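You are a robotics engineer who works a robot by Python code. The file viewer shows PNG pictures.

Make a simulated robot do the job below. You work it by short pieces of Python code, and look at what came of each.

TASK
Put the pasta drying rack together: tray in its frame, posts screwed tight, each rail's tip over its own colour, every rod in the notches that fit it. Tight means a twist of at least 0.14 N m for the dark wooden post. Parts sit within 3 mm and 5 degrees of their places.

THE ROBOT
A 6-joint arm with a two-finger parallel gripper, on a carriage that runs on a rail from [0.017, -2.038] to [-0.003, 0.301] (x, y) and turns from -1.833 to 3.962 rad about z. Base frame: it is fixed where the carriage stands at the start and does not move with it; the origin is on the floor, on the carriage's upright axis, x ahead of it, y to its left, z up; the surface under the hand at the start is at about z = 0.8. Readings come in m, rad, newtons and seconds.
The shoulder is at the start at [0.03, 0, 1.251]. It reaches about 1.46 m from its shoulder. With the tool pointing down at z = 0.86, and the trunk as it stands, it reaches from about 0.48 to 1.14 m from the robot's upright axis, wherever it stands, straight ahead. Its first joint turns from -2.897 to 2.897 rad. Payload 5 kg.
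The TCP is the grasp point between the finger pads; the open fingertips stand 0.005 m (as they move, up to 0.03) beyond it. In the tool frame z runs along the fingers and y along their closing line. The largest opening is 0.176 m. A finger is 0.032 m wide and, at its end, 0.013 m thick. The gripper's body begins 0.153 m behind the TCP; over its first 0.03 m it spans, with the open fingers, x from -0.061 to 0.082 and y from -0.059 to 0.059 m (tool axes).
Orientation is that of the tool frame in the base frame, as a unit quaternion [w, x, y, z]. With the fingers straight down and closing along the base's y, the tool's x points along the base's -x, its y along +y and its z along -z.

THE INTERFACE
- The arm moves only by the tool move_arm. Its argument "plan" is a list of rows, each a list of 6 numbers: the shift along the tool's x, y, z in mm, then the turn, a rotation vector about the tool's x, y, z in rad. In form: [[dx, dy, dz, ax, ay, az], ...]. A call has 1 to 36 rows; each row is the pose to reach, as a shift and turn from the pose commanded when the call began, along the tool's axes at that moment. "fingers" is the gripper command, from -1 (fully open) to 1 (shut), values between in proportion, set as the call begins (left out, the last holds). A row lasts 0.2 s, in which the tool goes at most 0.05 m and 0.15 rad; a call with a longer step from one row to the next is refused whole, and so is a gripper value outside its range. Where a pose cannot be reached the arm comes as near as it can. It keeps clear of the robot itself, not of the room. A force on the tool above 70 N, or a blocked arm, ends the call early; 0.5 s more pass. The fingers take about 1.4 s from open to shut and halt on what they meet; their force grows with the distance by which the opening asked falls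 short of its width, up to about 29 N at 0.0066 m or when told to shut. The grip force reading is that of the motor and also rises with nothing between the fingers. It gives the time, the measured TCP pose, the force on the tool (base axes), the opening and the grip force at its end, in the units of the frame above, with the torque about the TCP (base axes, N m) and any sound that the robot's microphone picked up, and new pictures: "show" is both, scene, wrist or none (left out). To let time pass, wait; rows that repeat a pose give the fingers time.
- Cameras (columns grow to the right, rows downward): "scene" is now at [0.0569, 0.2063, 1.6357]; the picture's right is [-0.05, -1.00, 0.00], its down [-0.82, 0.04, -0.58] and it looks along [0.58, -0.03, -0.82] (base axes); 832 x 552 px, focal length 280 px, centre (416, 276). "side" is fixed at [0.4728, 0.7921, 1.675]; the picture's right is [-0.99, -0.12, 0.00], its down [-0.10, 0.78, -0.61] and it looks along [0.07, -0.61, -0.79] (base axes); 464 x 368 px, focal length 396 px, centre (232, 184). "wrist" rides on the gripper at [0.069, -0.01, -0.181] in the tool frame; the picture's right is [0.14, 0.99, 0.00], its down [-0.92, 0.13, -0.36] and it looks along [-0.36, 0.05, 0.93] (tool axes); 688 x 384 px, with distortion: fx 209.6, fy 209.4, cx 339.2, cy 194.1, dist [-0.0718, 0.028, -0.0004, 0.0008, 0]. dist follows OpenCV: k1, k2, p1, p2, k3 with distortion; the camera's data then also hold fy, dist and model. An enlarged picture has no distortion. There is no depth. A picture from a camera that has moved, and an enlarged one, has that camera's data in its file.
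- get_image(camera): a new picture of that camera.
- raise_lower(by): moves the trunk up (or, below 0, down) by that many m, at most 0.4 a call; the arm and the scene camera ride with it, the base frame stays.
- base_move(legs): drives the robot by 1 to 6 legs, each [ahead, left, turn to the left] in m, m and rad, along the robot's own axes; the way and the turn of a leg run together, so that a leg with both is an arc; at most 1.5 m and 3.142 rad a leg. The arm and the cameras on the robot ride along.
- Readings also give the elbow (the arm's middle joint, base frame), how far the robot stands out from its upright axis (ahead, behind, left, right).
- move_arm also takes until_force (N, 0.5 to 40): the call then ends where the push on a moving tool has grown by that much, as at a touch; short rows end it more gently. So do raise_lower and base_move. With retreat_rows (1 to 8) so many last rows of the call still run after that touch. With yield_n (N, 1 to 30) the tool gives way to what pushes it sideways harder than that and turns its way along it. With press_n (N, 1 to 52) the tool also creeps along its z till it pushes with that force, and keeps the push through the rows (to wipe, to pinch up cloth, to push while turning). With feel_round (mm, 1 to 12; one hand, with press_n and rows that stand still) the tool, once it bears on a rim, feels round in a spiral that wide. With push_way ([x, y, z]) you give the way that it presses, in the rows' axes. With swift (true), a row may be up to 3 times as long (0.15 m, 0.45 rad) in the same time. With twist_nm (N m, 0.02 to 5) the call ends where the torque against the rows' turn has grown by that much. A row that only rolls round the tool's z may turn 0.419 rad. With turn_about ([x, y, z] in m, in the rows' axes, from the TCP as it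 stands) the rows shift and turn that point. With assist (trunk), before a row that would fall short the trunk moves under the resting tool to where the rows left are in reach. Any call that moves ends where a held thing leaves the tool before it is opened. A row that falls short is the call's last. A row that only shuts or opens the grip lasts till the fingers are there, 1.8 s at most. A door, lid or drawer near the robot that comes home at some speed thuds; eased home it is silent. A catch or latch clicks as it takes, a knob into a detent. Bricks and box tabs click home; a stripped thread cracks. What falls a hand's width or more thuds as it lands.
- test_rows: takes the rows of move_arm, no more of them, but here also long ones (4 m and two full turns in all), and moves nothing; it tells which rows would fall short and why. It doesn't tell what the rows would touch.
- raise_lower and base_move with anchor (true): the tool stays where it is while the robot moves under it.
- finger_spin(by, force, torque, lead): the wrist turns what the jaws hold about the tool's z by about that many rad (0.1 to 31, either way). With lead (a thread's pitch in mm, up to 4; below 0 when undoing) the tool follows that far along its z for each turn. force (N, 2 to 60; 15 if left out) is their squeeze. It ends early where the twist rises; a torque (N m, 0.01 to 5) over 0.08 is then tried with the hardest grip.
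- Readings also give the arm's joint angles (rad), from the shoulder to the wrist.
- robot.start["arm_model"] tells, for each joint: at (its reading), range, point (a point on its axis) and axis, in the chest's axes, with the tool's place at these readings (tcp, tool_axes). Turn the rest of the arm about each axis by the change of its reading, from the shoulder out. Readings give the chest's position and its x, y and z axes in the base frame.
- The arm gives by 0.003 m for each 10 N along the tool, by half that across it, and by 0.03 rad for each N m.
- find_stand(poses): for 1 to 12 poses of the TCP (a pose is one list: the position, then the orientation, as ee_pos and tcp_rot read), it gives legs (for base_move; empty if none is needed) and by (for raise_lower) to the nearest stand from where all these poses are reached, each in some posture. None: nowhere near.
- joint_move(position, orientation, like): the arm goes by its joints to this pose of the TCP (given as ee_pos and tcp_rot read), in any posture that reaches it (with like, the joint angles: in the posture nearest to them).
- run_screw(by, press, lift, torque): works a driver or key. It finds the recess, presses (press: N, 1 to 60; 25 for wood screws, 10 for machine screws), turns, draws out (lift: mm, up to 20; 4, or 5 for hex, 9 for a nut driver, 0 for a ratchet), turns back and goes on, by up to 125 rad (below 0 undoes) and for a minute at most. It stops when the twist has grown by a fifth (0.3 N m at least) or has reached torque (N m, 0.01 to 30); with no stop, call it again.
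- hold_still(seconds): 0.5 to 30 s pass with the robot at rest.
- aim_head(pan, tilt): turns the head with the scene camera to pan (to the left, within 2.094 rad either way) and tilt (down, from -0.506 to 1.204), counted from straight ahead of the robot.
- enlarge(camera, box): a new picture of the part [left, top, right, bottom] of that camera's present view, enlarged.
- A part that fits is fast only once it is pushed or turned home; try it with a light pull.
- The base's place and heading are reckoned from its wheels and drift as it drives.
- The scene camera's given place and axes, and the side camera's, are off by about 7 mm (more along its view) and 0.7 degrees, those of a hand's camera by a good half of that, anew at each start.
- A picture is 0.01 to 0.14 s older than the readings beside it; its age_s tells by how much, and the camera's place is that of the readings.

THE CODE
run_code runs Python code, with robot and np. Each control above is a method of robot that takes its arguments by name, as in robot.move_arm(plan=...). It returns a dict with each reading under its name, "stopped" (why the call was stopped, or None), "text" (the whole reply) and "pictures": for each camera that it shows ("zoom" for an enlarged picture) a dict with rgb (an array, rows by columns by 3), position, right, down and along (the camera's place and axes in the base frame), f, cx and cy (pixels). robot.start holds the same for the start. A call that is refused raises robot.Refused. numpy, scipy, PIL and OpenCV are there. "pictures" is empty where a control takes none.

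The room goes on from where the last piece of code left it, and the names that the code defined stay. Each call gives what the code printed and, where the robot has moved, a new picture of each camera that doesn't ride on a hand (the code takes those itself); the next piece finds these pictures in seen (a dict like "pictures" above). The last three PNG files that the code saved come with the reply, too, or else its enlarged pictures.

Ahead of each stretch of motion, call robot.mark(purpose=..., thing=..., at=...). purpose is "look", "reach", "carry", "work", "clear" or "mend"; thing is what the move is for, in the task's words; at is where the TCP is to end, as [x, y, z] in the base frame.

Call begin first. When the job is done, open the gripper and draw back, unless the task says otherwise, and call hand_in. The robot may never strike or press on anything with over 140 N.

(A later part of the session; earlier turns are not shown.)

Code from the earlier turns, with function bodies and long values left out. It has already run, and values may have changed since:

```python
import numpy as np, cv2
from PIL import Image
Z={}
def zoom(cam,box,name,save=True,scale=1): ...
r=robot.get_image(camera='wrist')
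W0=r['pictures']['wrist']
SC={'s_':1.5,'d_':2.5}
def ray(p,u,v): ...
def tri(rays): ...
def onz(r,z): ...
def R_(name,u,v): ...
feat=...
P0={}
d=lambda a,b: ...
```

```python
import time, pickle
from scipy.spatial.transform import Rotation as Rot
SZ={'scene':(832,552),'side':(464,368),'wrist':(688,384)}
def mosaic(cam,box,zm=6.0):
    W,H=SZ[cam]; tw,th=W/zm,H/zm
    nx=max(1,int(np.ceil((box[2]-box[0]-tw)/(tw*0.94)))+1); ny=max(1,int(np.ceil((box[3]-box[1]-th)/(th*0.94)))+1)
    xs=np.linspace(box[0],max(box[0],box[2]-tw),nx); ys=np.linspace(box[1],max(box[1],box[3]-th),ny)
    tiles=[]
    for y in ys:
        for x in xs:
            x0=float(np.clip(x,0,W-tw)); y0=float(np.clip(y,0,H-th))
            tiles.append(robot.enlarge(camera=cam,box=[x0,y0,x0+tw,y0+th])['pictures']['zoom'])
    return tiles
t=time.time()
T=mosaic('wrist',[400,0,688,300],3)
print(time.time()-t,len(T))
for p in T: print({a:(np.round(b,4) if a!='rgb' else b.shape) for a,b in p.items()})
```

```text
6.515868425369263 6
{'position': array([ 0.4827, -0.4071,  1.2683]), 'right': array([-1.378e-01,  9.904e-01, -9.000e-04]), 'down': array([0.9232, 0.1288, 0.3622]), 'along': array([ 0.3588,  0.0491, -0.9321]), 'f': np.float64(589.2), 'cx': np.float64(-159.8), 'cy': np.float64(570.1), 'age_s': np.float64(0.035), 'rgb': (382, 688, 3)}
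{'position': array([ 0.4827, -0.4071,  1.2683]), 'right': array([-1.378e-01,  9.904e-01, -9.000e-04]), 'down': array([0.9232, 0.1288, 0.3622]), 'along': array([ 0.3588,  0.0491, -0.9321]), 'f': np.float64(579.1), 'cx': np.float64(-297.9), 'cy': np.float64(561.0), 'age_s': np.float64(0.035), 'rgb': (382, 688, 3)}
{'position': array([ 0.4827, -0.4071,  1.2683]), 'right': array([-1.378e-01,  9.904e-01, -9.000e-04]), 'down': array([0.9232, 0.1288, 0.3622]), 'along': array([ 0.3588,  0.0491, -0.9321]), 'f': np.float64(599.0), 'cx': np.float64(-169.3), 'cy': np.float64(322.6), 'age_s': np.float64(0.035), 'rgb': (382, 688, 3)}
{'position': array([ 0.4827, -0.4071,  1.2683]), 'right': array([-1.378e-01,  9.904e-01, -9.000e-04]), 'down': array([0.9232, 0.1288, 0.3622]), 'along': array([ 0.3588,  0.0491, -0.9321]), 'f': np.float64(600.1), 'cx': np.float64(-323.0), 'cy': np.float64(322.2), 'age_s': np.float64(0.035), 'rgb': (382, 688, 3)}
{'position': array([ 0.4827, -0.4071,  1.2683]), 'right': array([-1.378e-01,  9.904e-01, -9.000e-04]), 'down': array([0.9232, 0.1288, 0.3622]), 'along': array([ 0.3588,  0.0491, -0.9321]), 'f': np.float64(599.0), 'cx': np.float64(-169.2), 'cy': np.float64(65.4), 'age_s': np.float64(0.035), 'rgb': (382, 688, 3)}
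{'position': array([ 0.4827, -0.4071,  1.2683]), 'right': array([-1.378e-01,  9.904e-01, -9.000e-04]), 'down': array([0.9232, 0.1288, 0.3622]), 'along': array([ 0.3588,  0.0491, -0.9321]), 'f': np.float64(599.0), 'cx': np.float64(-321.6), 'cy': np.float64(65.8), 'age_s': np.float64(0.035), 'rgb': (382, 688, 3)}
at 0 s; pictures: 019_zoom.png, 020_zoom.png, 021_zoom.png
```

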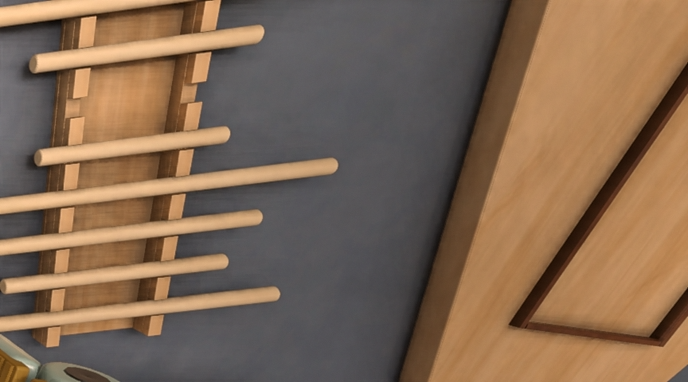

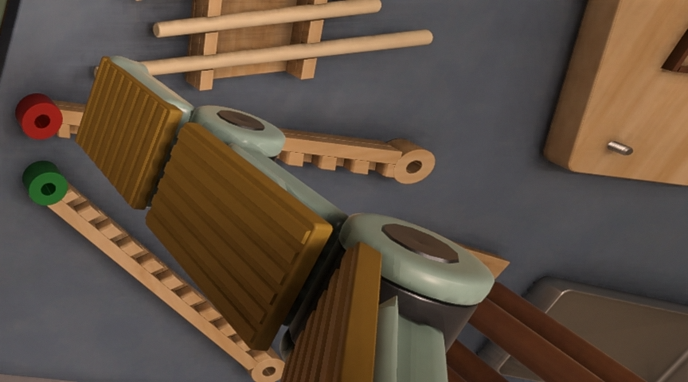

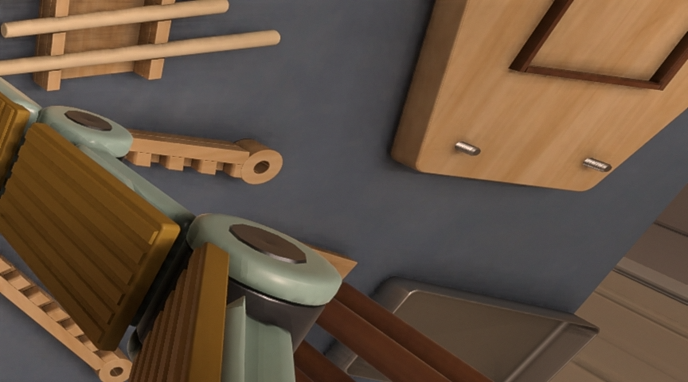

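```python
CAL={'scene':np.zeros(6),'side':np.zeros(6),'wrist':np.zeros(6)}
def q2R(q): return Rot.from_quat([q[1],q[2],q[3],q[0]]).as_matrix()
def R2q(R):
    x,y,z,w=Rot.from_matrix(R).as_quat(); return [w,x,y,z]
LAST=dict(robot.start)
class View:
    def __init__(s,cam):
        s.cam=cam; r=robot.get_image(camera=cam); s.full=r['pictures'][cam]; p=s.full
        M=np.c_[p['right'],p['down'],p['along']]; U,_,Vt=np.linalg.svd(M); s.R0=U@Vt; s.p0=np.array(p['position'],float)
        s.tiles=[]; s.tp=np.array(LAST['ee_pos']); s.tR=q2R(LAST['tcp_rot']); s.width=LAST['gripper_width']; s.extra=np.zeros(6)
    def pose(s,cal=None,extra=None):
        c=CAL[s.cam] if cal is None else cal; e=s.extra if extra is None else extra
        R=s.R0@Rot.from_rotvec(c[3:]).as_matrix(); p=s.p0+s.R0@c[:3]
        if np.any(e): R=Rot.from_rotvec(e[3:]).as_matrix()@R; p=p+e[:3]
        return p,R
    def norm(s,X,cal=None,extra=None):
        p,R=s.pose(cal,extra); c=(np.asarray(X,float)-p)@R; return c[...,:2]/c[...,2:3]
    def ray(s,n):
        p,R=s.pose(); d=R@np.r_[n,1]; return p,d/np.linalg.norm(d)
    def n2full(s,n):
        p=s.full; x,y=n[...,0],n[...,1]
        if 'dist' in p:
            k1,k2,p1,p2,k3=p['dist']; r2=x*x+y*y; g=1+k1*r2+k2*r2*r2
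            x,y=x*g+2*p1*x*y+p2*(r2+2*x*x), y*g+p1*(r2+2*y*y)+2*p2*x*y
        return np.stack([p['cx']+p['f']*x,p['cy']+p.get('fy',p['f'])*y],-1)
    def add(s,box,zm=6.0): s.tiles+=mosaic(s.cam,box,zm); return s
    def cover(s,pts,zm=6.0,m=4):
        uv=s.n2full(s.norm(np.atleast_2d(pts))); W,H=SZ[s.cam]; lo=uv.min(0)-m; hi=uv.max(0)+m
        c=(lo+hi)/2; h=np.maximum((hi-lo)/2,[W/zm/2,H/zm/2]); lo=np.maximum(c-h,0); hi=np.minimum(c+h,[W,H])
        if (hi-lo).min()<5: return s
        return s.add([lo[0],lo[1],hi[0],hi[1]],zm)
    def samp(s,n):
        n=np.asarray(n); uv=(s.n2full(n)-0.5).astype(np.float32)
        out=cv2.remap(s.full['rgb'].astype(np.float32),uv[...,0],uv[...,1],cv2.INTER_CUBIC); best=np.zeros(n.shape[:2])
        for t in s.tiles:
            H,W=t['rgb'].shape[:2]; u=t['cx']+t['f']*n[...,0]-0.5; v=t['cy']+t['f']*n[...,1]-0.5
            mg=np.minimum(np.minimum(u,W-1-u),np.minimum(v,H-1-v))
            if mg.max()<=1: continue
            sc=np.where(mg>1,np.round(np.log(t['f'])*2)*1000+mg,0); m=sc>best
            if not m.any(): continue
            o=cv2.remap(t['rgb'].astype(np.float32),u.astype(np.float32),v.astype(np.float32),cv2.INTER_CUBIC)
            out[m]=o[m]; best[m]=sc[m]
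        return np.clip(out,0,255)
    def plane(s,O,a,b,ha,hb,res):
        # picture of the plane through O: columns along a, rows along b
        i=np.arange(-int(ha/res),int(ha/res)+1)*res; j=np.arange(-int(hb/res),int(hb/res)+1)*res
        X=np.asarray(O)+i[None,:,None]*np.asarray(a)+j[:,None,None]*np.asarray(b)
        return s.samp(s.norm(X))
    def ortho(s,O,hy,hx,res): return s.plane(O,[0,-1,0],[-1,0,0],hy,hx,res)
def save(name,im): Image.fromarray(np.clip(im,0,255).astype(np.uint8)).save(name+'.png')
V={}
t=time.time()
V['s0']=View('scene').add([295,172,620,385]).add([580,140,745,245])
V['d0']=View('side').add([20,45,350,360],5.0)
V['w0']=View('wrist').add([200,0,688,260],4.0)
print(time.time()-t)
save('o_s0',V['s0'].ortho([0.62,0.15,0.83],0.48,0.36,0.0007))
save('o_d0',V['d0'].ortho([0.62,0.15,0.83],0.48,0.36,0.0007))
qd=[0,0,1,0]
for nm,p in dict(NR=[0.324,0.176,1.03],NL=[0.322,0.49,1.03],rod10=[0.30,-0.08,0.84],tray=[0.85,0.46,0.84],frame=[0.452,0.333,0.86],nearrod=[0.35,0.333,1.07]).items():
    print(nm,robot.find_stand(poses=[p+qd])['text'].replace('\n',' | ')[:200])
```

```text
38.130680084228516
NR legs: [] | by: -0.2
NL legs: [] | by: 0.1
rod10 legs: [[-0.0019, 0.23, 0.0]] | by: 0.1
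tray legs: [[-0.0007, 0.0831, 0.0]] | by: 0.0
frame legs: [] | by: 0.0
nearrod legs: [] | by: 0.1
at 0 s; pictures: scene, side, o_s0.png, o_d0.png
```

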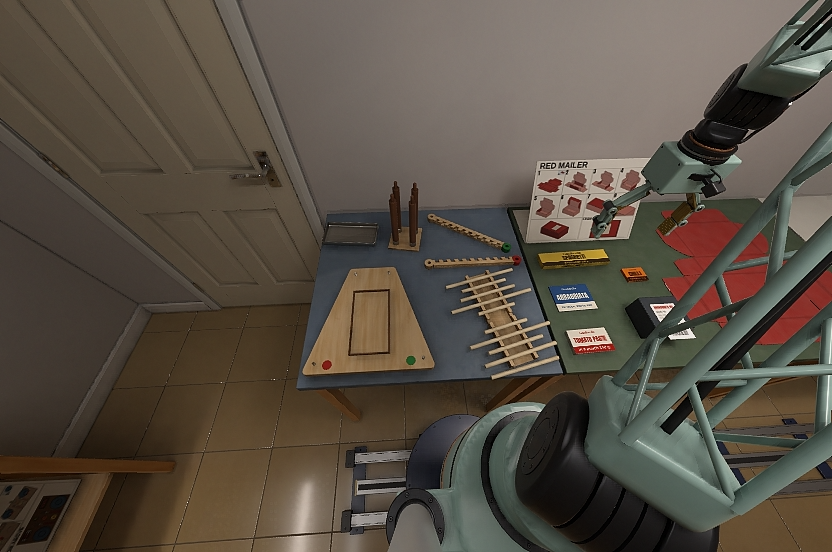

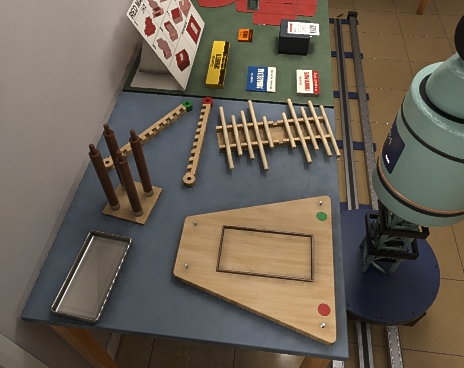

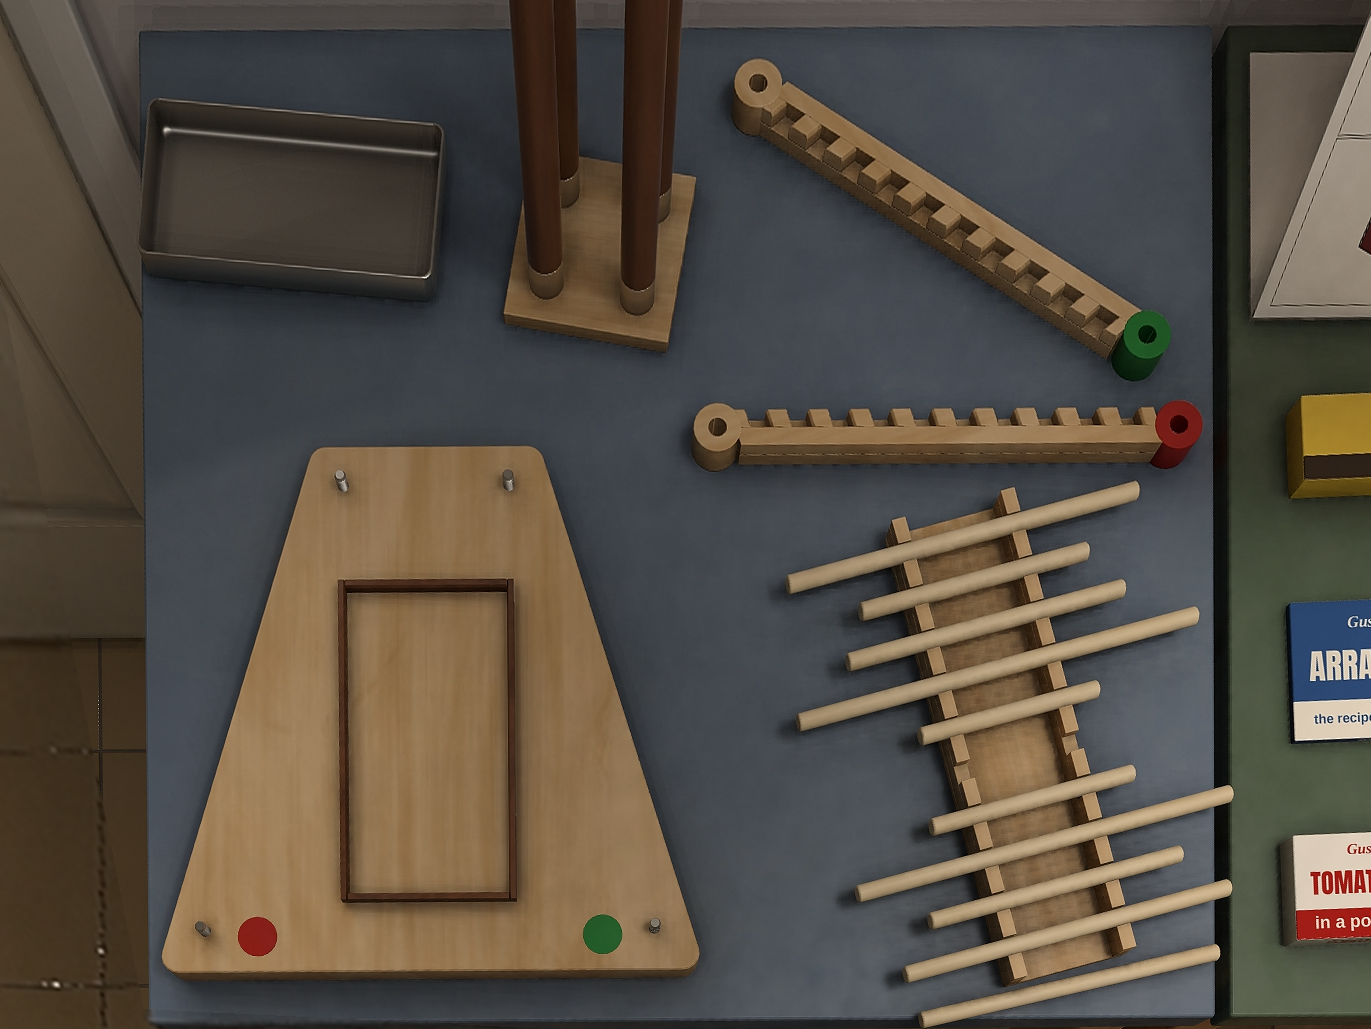

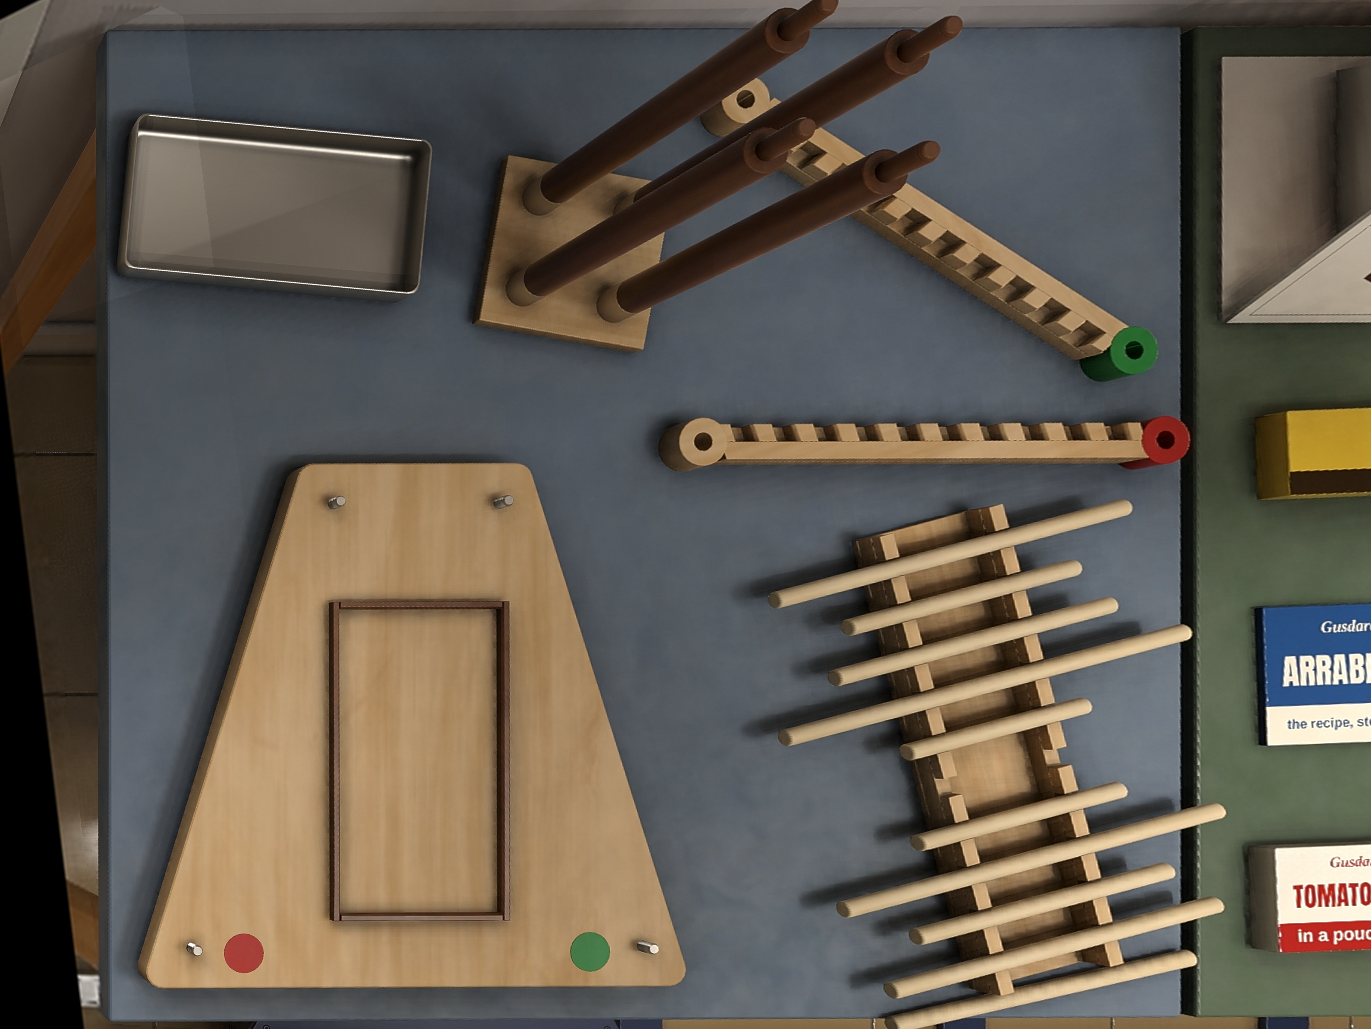

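```python
RD=np.array([[-1,0,0],[0,1,0],[0,0,-1.]])
def Rz(a): return Rot.from_rotvec([0,0,a]).as_matrix()
def Rdown(psi): return Rz(psi)@RD
CMD={'p':np.array(LAST['ee_pos']),'R':q2R(LAST['tcp_rot'])}
def torow(p,R,p0=None,R0=None):
    p0=CMD['p'] if p0 is None else p0; R0=CMD['R'] if R0 is None else R0
    return list(R0.T@(np.asarray(p)-p0)*1000)+list(Rot.from_matrix(R0.T@R).as_rotvec())
def test(pts):
    rows=[torow(p[:3],Rdown(np.radians(p[3]))) for p in pts]
    r=robot.test_rows(plan=[[float(x) for x in q] for q in rows]); return r['text']
print(test([[0.55,-0.05,1.1,20],[0.62,0.33,1.12,55],[0.85,0.46,0.95,85],[0.85,0.46,0.84,85],[0.8,0.46,0.92,70],[0.452,0.333,0.92,0],[0.452,0.333,0.86,0]]))
for p in [[0.322,0.49,1.03,0],[0.324,0.176,1.03,0],[0.632,0.392,1.03,0],[0.85,0.238,1.12,0],[0.35,0.333,1.07,90],[0.477,0.44,1.06,0]]:
    print(p,test([[0.55,0,1.1,0],[0.6,0.3,1.1,0],p]))
```

```text
every row is in reach
[0.322, 0.49, 1.03, 0] would fall short: row 3 (row 3: the arm would meet the robot's body; short by 0.048 m and 0.0 rad; the last pose is in reach with the trunk moved by 0.05 m; with assist the robot looks for a place from which the rows are in reach)
[0.324, 0.176, 1.03, 0] would fall short: row 3 (row 3: joint 3 at its end (1 is at the shoulder); short by 0.08 m and 0.017 rad; the last pose is in reach with the trunk moved by -0.2 m; with assist the robot looks for a place from which the rows are in reach)
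[0.632, 0.392, 1.03, 0] every row is in reach
[0.85, 0.238, 1.12, 0] every row is in reach
[0.35, 0.333, 1.07, 90] would fall short: row 3 (row 3: the arm would meet the robot's body; short by 0.054 m and 0.332 rad; the last pose is in reach with the trunk moved by 0.05 m; with assist the robot looks for a place from which the rows are in reach)
[0.477, 0.44, 1.06, 0] every row is in reach
at 0 s; pictures: scene, side
```

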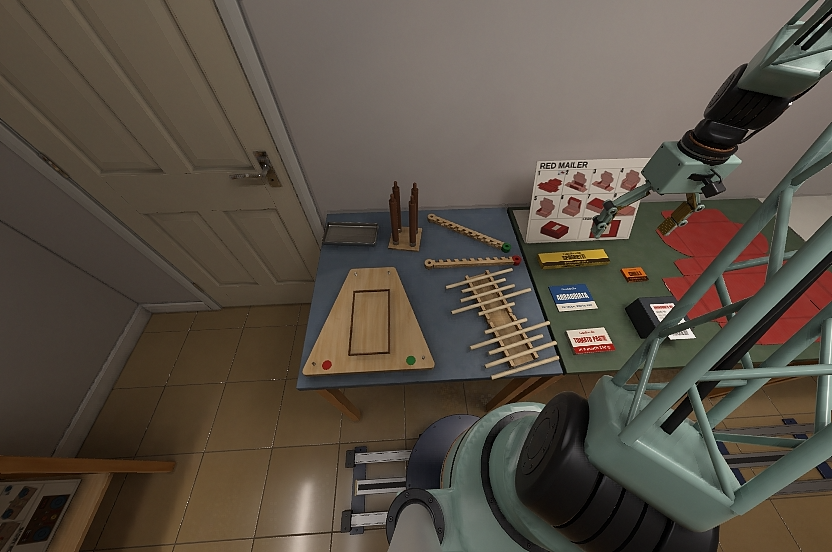

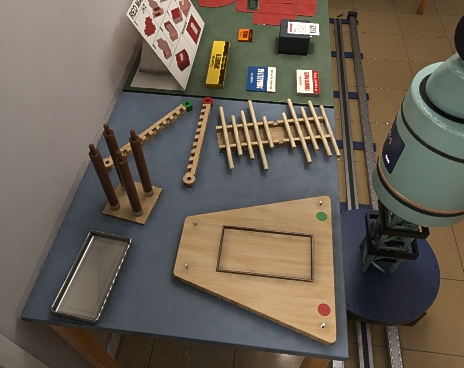

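```python
from scipy.spatial.transform import Slerp
def fcmd(w): return float(np.clip(1-w/0.088,-1,1))
def upd(r):
    for k,v in r.items():
        if k!='pictures': LAST[k]=v
def pose(): return np.array(LAST['ee_pos']),q2R(LAST['tcp_rot'])
def yaw(R): return np.degrees(np.arctan2(-R[1,0],-R[0,0]))
def rep(r=None):
    p,R=pose()
    print('t',LAST['time'],'p',p.round(4),'yaw %.2f'%yaw(R),'zax',R[:2,2].round(4),'| err mm',((p-CMD['p'])*1000).round(1),'rot',Rot.from_matrix(R@CMD['R'].T).as_rotvec().round(4),'| F',LAST['force'],'T',LAST['ft_torque'],'w',LAST['gripper_width'],LAST['gripper_force'],'stop',LAST['stopped'])
    if r is not None:
        for l in r['text'].split('\n'):
            if l.split(':')[0] not in('time','ee_pos','tcp_rot','force','ft_torque','gripper_width','gripper_force','joint angles','elbow','trunk travel left (down, up)','robot x, y, heading','stands out','chest position','chest axes','head pan, tilt'): print('   >',l)
def path(wps,v=0.045,w=0.135,rnd=0.04,ease=True,vend=None):
    # wps: list of (p,R); rounded corners, eased ends
    P=[CMD['p']]+[np.asarray(a[0],float) for a in wps]; Rs=[CMD['R']]+[a[1] for a in wps]
    L=[max(np.linalg.norm(P[i+1]-P[i])/v,Rot.from_matrix(Rs[i].T@Rs[i+1]).magnitude()/w,1e-6) for i in range(len(wps))]
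    S=np.r_[0,np.cumsum(L)]; sl=Slerp(S,Rot.from_matrix(Rs)); P=np.array(P)
    lin=lambda s:np.array([np.interp(s,S,P[:,k]) for k in range(3)])
    rn=rnd if np.ndim(rnd) else [rnd]*len(S)
    def at(s):
        for i in range(1,len(S)-1):
            h=min(rn[i-1]/v,L[i-1]*0.5,L[i]*0.5)
            if h>1e-6 and abs(s-S[i])<h:
                t=(s-S[i]+h)/(2*h); return (1-t)**2*lin(S[i]-h)+2*t*(1-t)*P[i]+t*t*lin(S[i]+h)
        return lin(s)
    T=S[-1]; n=1
    while True:
        k=np.arange(n); sp=np.minimum(1,np.minimum((k+1)*0.4,(n-k)*0.3)) if ease else np.ones(n)
        if sp.sum()>=T-1e-9: break
        n+=1
    ss=np.cumsum(sp)/sp.sum()*T
    return [(at(s),sl(min(s,T)).as_matrix()) for s in ss]
def run(poses,fw=None,f=None,**kw):
    out=None
    for i in range(0,len(poses),36):
        ch=poses[i:i+36]; rows=[[float(x) for x in torow(p,R)] for p,R in ch]
        a=dict(plan=rows,**kw)
        if fw is not None: a['fingers']=fcmd(fw)
        if f is not None: a['fingers']=f
        out=robot.move_arm(**a); upd(out)
        if out['stopped'] or 'press_n' in kw or 'yield_n' in kw:
            CMD['p'],CMD['R']=pose(); break
        CMD['p'],CMD['R']=np.array(ch[-1][0]),ch[-1][1]
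    rep(out); return out
def D(x,y,z,psi): return (np.array([x,y,z],float),Rdown(np.radians(psi)))
def tst(poses): return robot.test_rows(plan=[[float(x) for x in torow(p,R)] for p,R in poses[:36]])['text']
robot.mark(purpose='reach',thing='tray',at=[0.85,0.46,0.85])
ps=path([D(0.535,-0.06,1.07,22)]); print(len(ps),tst(ps))
r=run(ps,fw=0.14); print(r['text'])
V['w1']=View('wrist').add([60,0,688,300],4.0)
V['s1']=View('scene'); V['d1']=View('side')
for k in('s1','d1'): V[k].cover([pose()[0]+[0,0.09,0.05],pose()[0]+[0,-0.09,-0.03]])
save('w',cv2.resize(V['w1'].full['rgb'],None,fx=2,fy=2,interpolation=cv2.INTER_CUBIC))
```

```text
10 every row is in reach
t 2.5 p [ 0.5329 -0.061   1.0702] yaw 22.01 zax [ 0.0027 -0.0035] | err mm [-2.1 -1.   0.2] rot [-0.0035 -0.0027  0.0002] | F [0.8, 0.2, 0.6] T [-0.01, -0.02, -0.01] w 0.1401 0.1 stop None
   > joints allow a turn about the tool's z of: [3.491, -2.443]
time: 2.5
ee_pos: [0.5329, -0.061, 1.0702]
tcp_rot: [0.001, -0.191, 0.982, -0.002]
force: [0.8, 0.2, 0.6]
ft_torque: [-0.01, -0.02, -0.01]
gripper_width: 0.1401
gripper_force: 0.1
joint angles: [0.117, 0.41, 0.0, 2.377, -0.01, 0.351, -0.492]
elbow: [0.3273, -0.0366, 1.8283]
joints allow a turn about the tool's z of: [3.491, -2.443]
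trunk travel left (down, up): [-0.218, 0.132]
robot x, y, heading: [0.0011, 0.002, 0.003]
stands out: [0.595, 0.247, 0.533, 2.27]
chest position: [0.0008, -0.0, 1.2514]
chest axes: [[1.0, -0.0001, 0.0002], [0.0001, 1.0, 0.0], [-0.0002, 0.0, 1.0]]
head pan, tilt: [-0.049, 0.956]
at 2 s; pictures: scene, side, w.png
```

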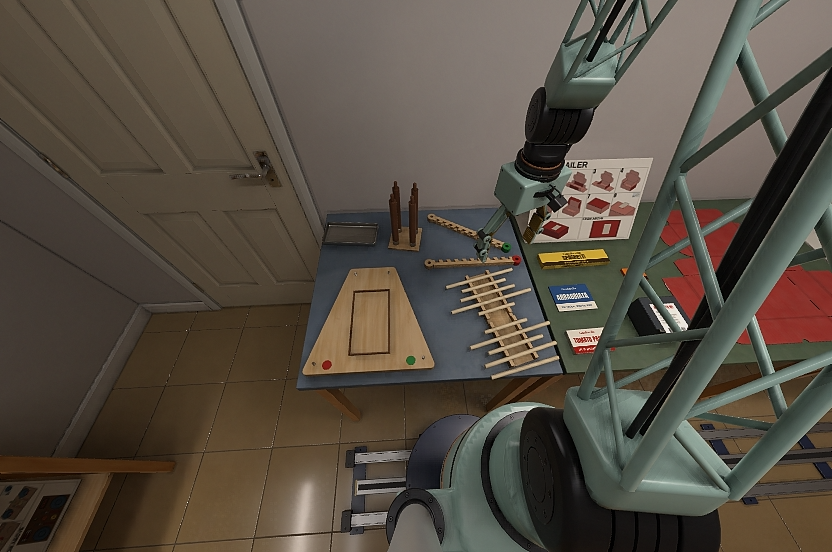

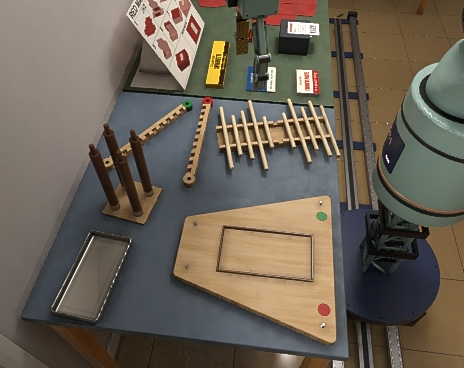

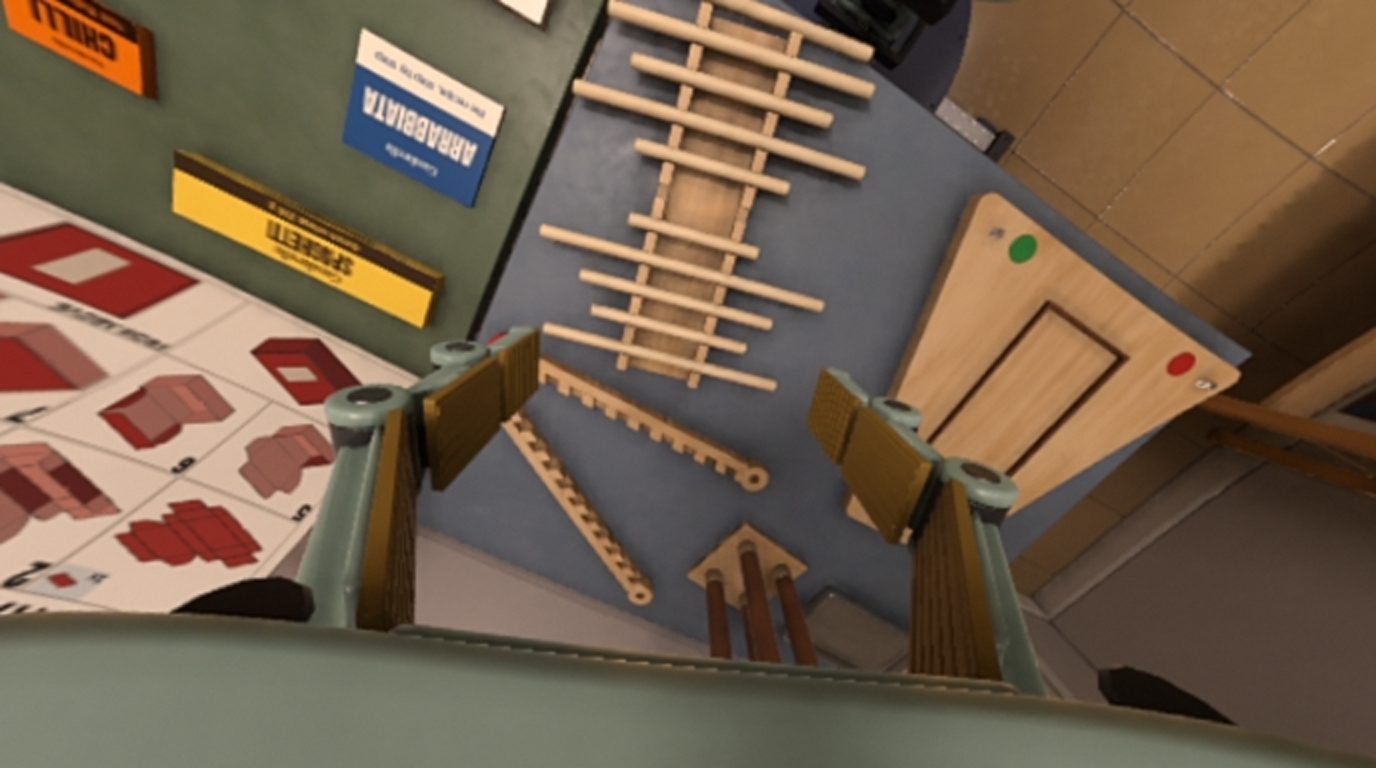

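```python
V['w1'].add([280,200,440,335],4.0)
ps=path([D(0.615,0.36,1.04,60)]); print(len(ps),tst(ps))
r=run(ps)
V['w2']=View('wrist').add([20,0,688,330],4.0)
V['s2']=View('scene'); V['d2']=View('side')
for k in('s2','d2'): V[k].cover([pose()[0]+[0.09,-0.05,0.03],pose()[0]+[-0.09,0.05,-0.03]])
save('w',cv2.resize(V['w2'].full['rgb'],None,fx=2,fy=2,interpolation=cv2.INTER_CUBIC))
for k in('w0','w1','w2'):
    v=V[k]; print(k,(v.tR.T@(v.p0-v.tp)*1000).round(1),Rot.from_matrix(v.tR.T@v.R0).as_rotvec().round(4))
for k in('s0','s1','s2'): print(V[k].p0,Rot.from_matrix(V[k].R0).as_rotvec().round(4))
```

```text
12 every row is in reach
t 5.4 p [0.615  0.3587 1.0405] yaw 59.75 zax [-0.0035 -0.002 ] | err mm [ 0.  -1.3  0.5] rot [-0.002   0.0035 -0.0044] | F [-0.4, -0.2, -0.2] T [-0.04, 0.05, -0.02] w 0.1401 0.0 stop None
   > joints allow a turn about the tool's z of: [3.491, -2.443]
w0 [  68.2  -11.1 -182. ] [-0.304  -0.2659  1.4147]
w1 [  68.   -10.  -184.1] [-0.3041 -0.2644  1.4138]
w2 [  68.8   -9.9 -181.3] [-0.3062 -0.265   1.4127]
[0.0569 0.2063 1.6357] [-1.8291  1.9209 -0.6093]
[0.0566 0.2062 1.6357] [-1.8288  1.9208 -0.6095]
[0.0571 0.2063 1.6356] [-1.8291  1.921  -0.6093]
at 5 s; pictures: scene, side, w.png
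```

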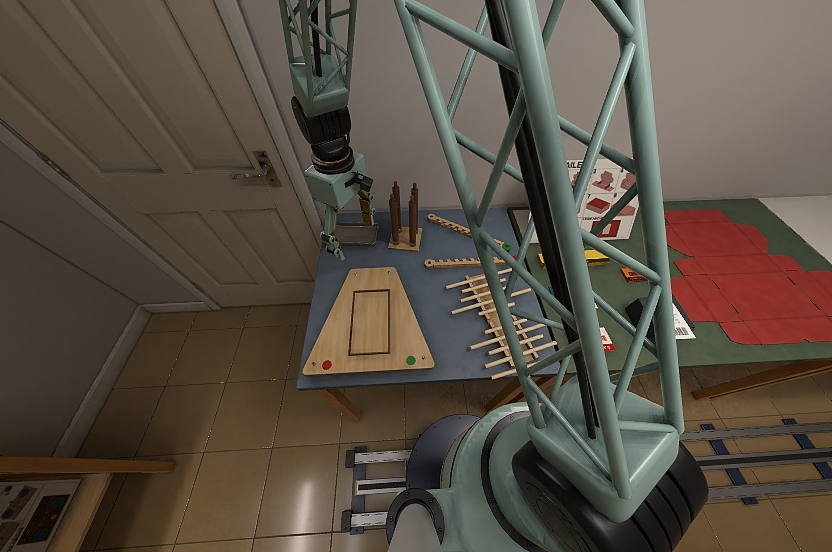

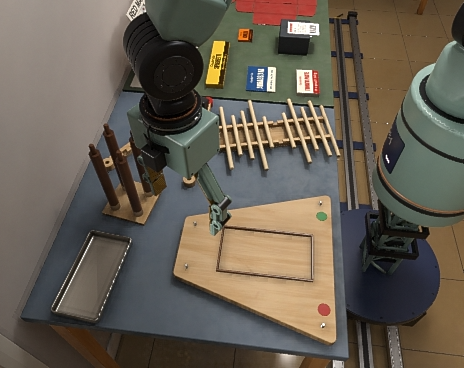

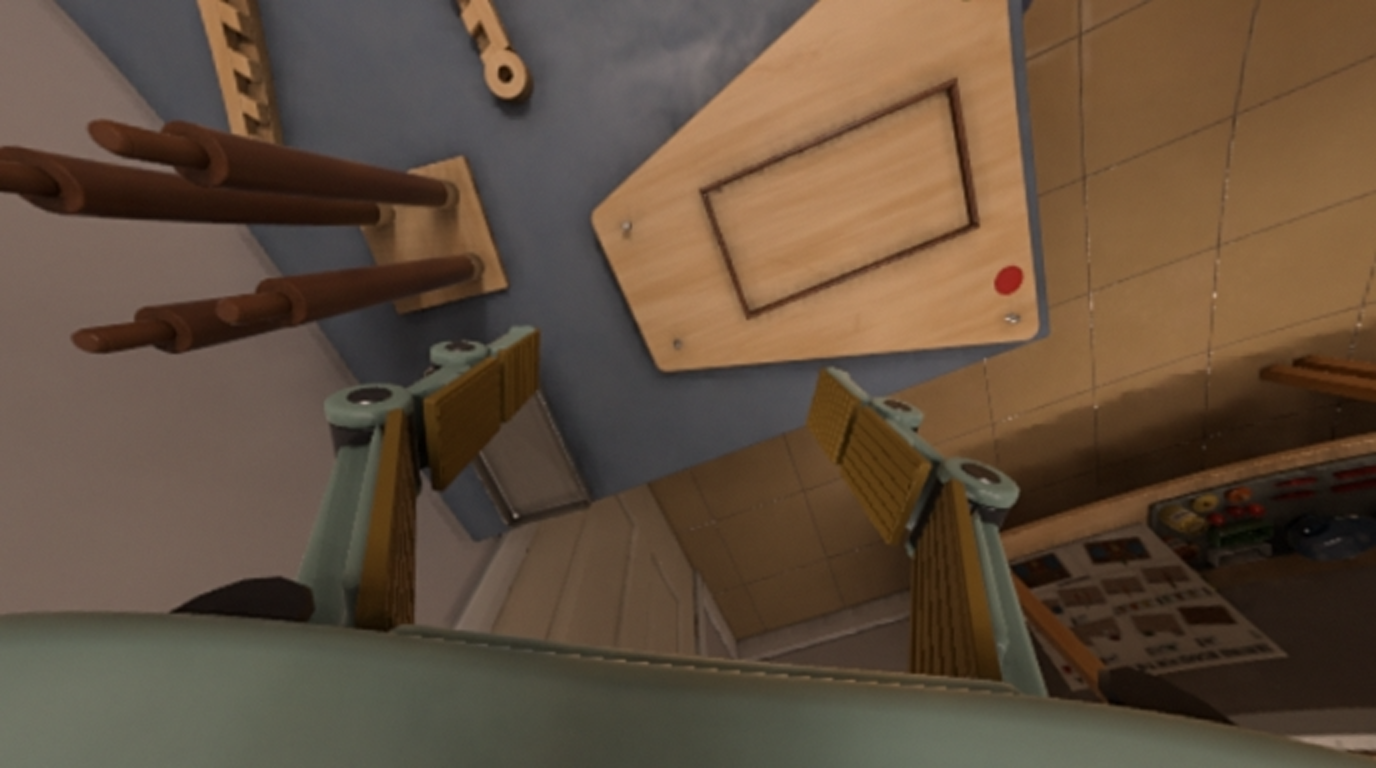

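```python
from scipy.optimize import least_squares
def nfull(v,u,w):
    o,d=ray(v.full,u,w); c=v.R0.T@d; return c[:2]/c[2]
OBS={}
for k,lst in feat.items():
    for nm,u,v in lst:
        s=SC[nm[:2]]; p=Z[nm]; OBS[(k,'s0' if nm[0]=='s' else 'd0')]=np.array([(u/s-p['cx'])/p['f'],(v/s-p['cy'])/p['f']])
for vn,dct in {'w0':dict(rEye=(823,424),gEye=(826,469),rTail=(1072,454),gTail=(970,590)),
 'w1':dict(green=(1022,248),red=(1181,364),rTail=(755,478),gTail=(640,594)),
 'w2':dict(rTail=(506,73),red=(1008,280),frFR=(701,190),frFL=(748,318),frNR=(956,79),frNL=(978,226),standNR=(463,157),standNL=(507,288))}.items():
    for k,(u,v) in dct.items(): OBS[(k,vn)]=nfull(V[vn],u/2,v/2)
PT=dict(P0)
def BA(obs,sig={'scene':0.0005,'side':0.0005,'wrist':0.002},ex_sig=(0.0005,0.001),verbose=True,level=[]):
    names=sorted({k for k,_ in obs}); vs=sorted({v for _,v in obs if V[v].cam=='wrist'}); cams=['scene','side','wrist']
    x0=np.r_[np.concatenate([CAL[c] for c in cams]),np.concatenate([V[v].extra for v in vs]),np.concatenate([PT[n] for n in names])]
    def un(x):
        cal={c:x[6*i:6*i+6] for i,c in enumerate(cams)}; ex={v:x[18+6*i:24+6*i] for i,v in enumerate(vs)}; o=18+6*len(vs)
        return cal,ex,{n:x[o+3*i:o+3*i+3] for i,n in enumerate(names)}
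    def res(x):
        cal,ex,pt=un(x); r=[]
        for (k,vn),n in obs.items():
            v=V[vn]; r.append((v.norm(pt[k],cal[v.cam],ex.get(vn,v.extra))-n)/sig[v.cam])
        for c in cams:
            s=0.6 if c=='wrist' else 1; r.append(cal[c]/(s*np.array([.005,.005,.007,.008,.008,.008])))
        for v in vs: r.append(ex[v]/np.repeat(ex_sig,3))
        for g in level:
            z=np.array([pt[k][2] for k in g if k in pt]); r.append((z-z.mean())/0.00015)
        return np.concatenate(r)
    s=least_squares(res,x0,loss='soft_l1',f_scale=2.0,x_scale=0.001); cal,ex,pt=un(s.x)
    for c in cams: CAL[c]=cal[c].copy()
    for v in vs: V[v].extra=ex[v].copy()
    PT.update({k:a.copy() for k,a in pt.items()})
    if verbose:
        C=np.linalg.inv(s.jac.T@s.jac); sd=np.sqrt(np.diag(C))
        for i,c in enumerate(cams): print(c,(cal[c]*1000).round(1),'sd',(sd[6*i:6*i+6]*1000).round(1))
        for v in vs: print(v,(ex[v]*1000).round(1))
        o=18+6*len(vs)
        for i,k in enumerate(names):
            e={vn:round(float(np.linalg.norm(V[vn].norm(pt[k])-n)*np.linalg.norm(pt[k]-V[vn].p0)*1000),1) for (kk,vn),n in obs.items() if kk==k}
            print(k,pt[k].round(4),(sd[o+3*i:o+3*i+3]*1000).round(1),e)
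LEV=[['red','green'],['stud_FL','stud_FR','stud_NL','stud_NR'],['frFL','frFR','frNL','frNR'],['gEye','gTail','rEye','rTail'],['pNL','pNR','pFL','pFR']]
BA(OBS,sig={'scene':0.001,'side':0.001,'wrist':0.004},level=LEV)
def sheet(name,items,half=0.02,px=150,cols=8,marks=True):
    ims=[]
    for lab,vn,X in items:
        im=V[vn].ortho(X,half,half,half/(px//2)); im=np.ascontiguousarray(cv2.resize(im,(px,px)).astype(np.uint8))
        c=px//2
        if marks:
            for a,b in(((c-9,c),(c-3,c)),((c+3,c),(c+9,c)),((c,c-9),(c,c-3)),((c,c+3),(c,c+9))): cv2.line(im,a,b,(0,255,255),1)
        cv2.putText(im,lab,(2,11),0,0.4,(255,255,0),1); ims.append(im)
    while len(ims)%cols: ims.append(np.zeros_like(ims[0]))
    save(name,np.vstack([np.hstack(ims[i:i+cols]) for i in range(0,len(ims),cols)]))
vs=['s0','d0','w0','w1','w2']
sheet('c1',[(k+' '+v,v,PT[k]) for k in['red','green','rEye','gEye','rTail','gTail'] for v in vs],half=0.022,px=200,cols=5)
sheet('c2',[(k+' '+v,v,PT[k]) for k in['stud_FL','stud_FR','stud_NL','stud_NR'] for v in vs],half=0.012,px=240,cols=5)
```

```text
scene [ -2.7   5.7 -11.5  -7.6   3.7   0.8] sd [3.4 3.9 3.4 3.6 3.7 3. ]
side [-0.5 -1.   0.1 -0.1 -1.  -1.8] sd [3.7 3.4 4.  2.8 3.5 3.4]
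wrist [-0.9 -1.4 -0.  -1.4 -1.9 -1. ] sd [2.4 2.4 3.4 3.4 3.2 3. ]
w0 [ 0.1  0.1  0.1  0.3 -0.4  0.1]
w1 [-0.1 -0.1 -0.1 -0.5  0.2  0.1]
w2 [ 0.1 -0.   0.   0.   0.  -0.2]
frFL [0.5599 0.3944 0.8266] [2.7 2.3 4.2] {'s0': 0.7, 'd0': 0.6, 'w2': 1.3}
frFR [0.5609 0.271  0.8266] [2.7 2.2 4.2] {'s0': 0.3, 'd0': 0.4, 'w2': 1.6}
frNL [0.3359 0.3927 0.8266] [2.2 2.  4.2] {'s0': 0.3, 'd0': 0.1, 'w2': 1.6}
frNR [0.3366 0.2698 0.8266] [2.1 1.8 4.2] {'s0': 0.3, 'd0': 0.1, 'w2': 1.0}
gEye [ 0.7419 -0.1821  0.8153] [3.7 3.  4.3] {'s0': 0.4, 'd0': 0.4, 'w0': 3.0}
gTail [0.9205 0.0958 0.8153] [4.3 3.1 4.3] {'s0': 0.6, 'd0': 0.1, 'w0': 5.7, 'w1': 0.3}
green [0.3136 0.2087 0.8211] [2.1 1.8 4.3] {'s0': 0.3, 'd0': 0.3, 'w1': 0.7}
pFL [0.8527 0.2362 1.0425] [3.7 2.8 3.7] {'s0': 0.3, 'd0': 0.2}
pFR [0.8409 0.1711 1.0425] [3.7 2.8 3.7] {'s0': 0.1, 'd0': 0.1}
pNL [0.7873 0.2478 1.0425] [3.4 2.7 3.7] {'s0': 0.1, 'd0': 0.1}
pNR [0.7756 0.1826 1.0425] [3.4 2.6 3.7] {'s0': 0.2, 'd0': 0.1}
rEye [ 0.6782 -0.2047  0.8153] [3.4 2.8 4.3] {'s0': 0.2, 'd0': 0.2, 'w0': 1.0}
rTail [0.6762 0.1257 0.8153] [3.1 2.4 4.3] {'s0': 0.3, 'd0': 0.6, 'w0': 5.1, 'w1': 1.2, 'w2': 1.5}
red [0.3121 0.4543 0.8211] [2.2 2.1 4.3] {'s0': 0.1, 'd0': 0.0, 'w1': 2.6, 'w2': 1.1}
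standNL [0.7661 0.2791 0.8049] [3.6 2.7 4.6] {'s0': 0.4, 'd0': 0.4, 'w2': 1.7}
standNR [0.7455 0.1608 0.8045] [3.5 2.7 4.7] {'s0': 0.3, 'd0': 0.5, 'w2': 1.6}
stud_FL [0.6304 0.3917 0.8318] [3.  2.5 4.2] {'s0': 0.1, 'd0': 0.1}
stud_FR [0.6309 0.2738 0.8318] [3.  2.4 4.2] {'s0': 0.1, 'd0': 0.2}
stud_NL [0.3156 0.4907 0.8318] [2.3 2.3 4.2] {'s0': 0.2, 'd0': 0.2}
stud_NR [0.3182 0.1719 0.8318] [2.1 1.8 4.2] {'s0': 0.2, 'd0': 0.3}
at 5 s; pictures: c1.png, c2.png
```

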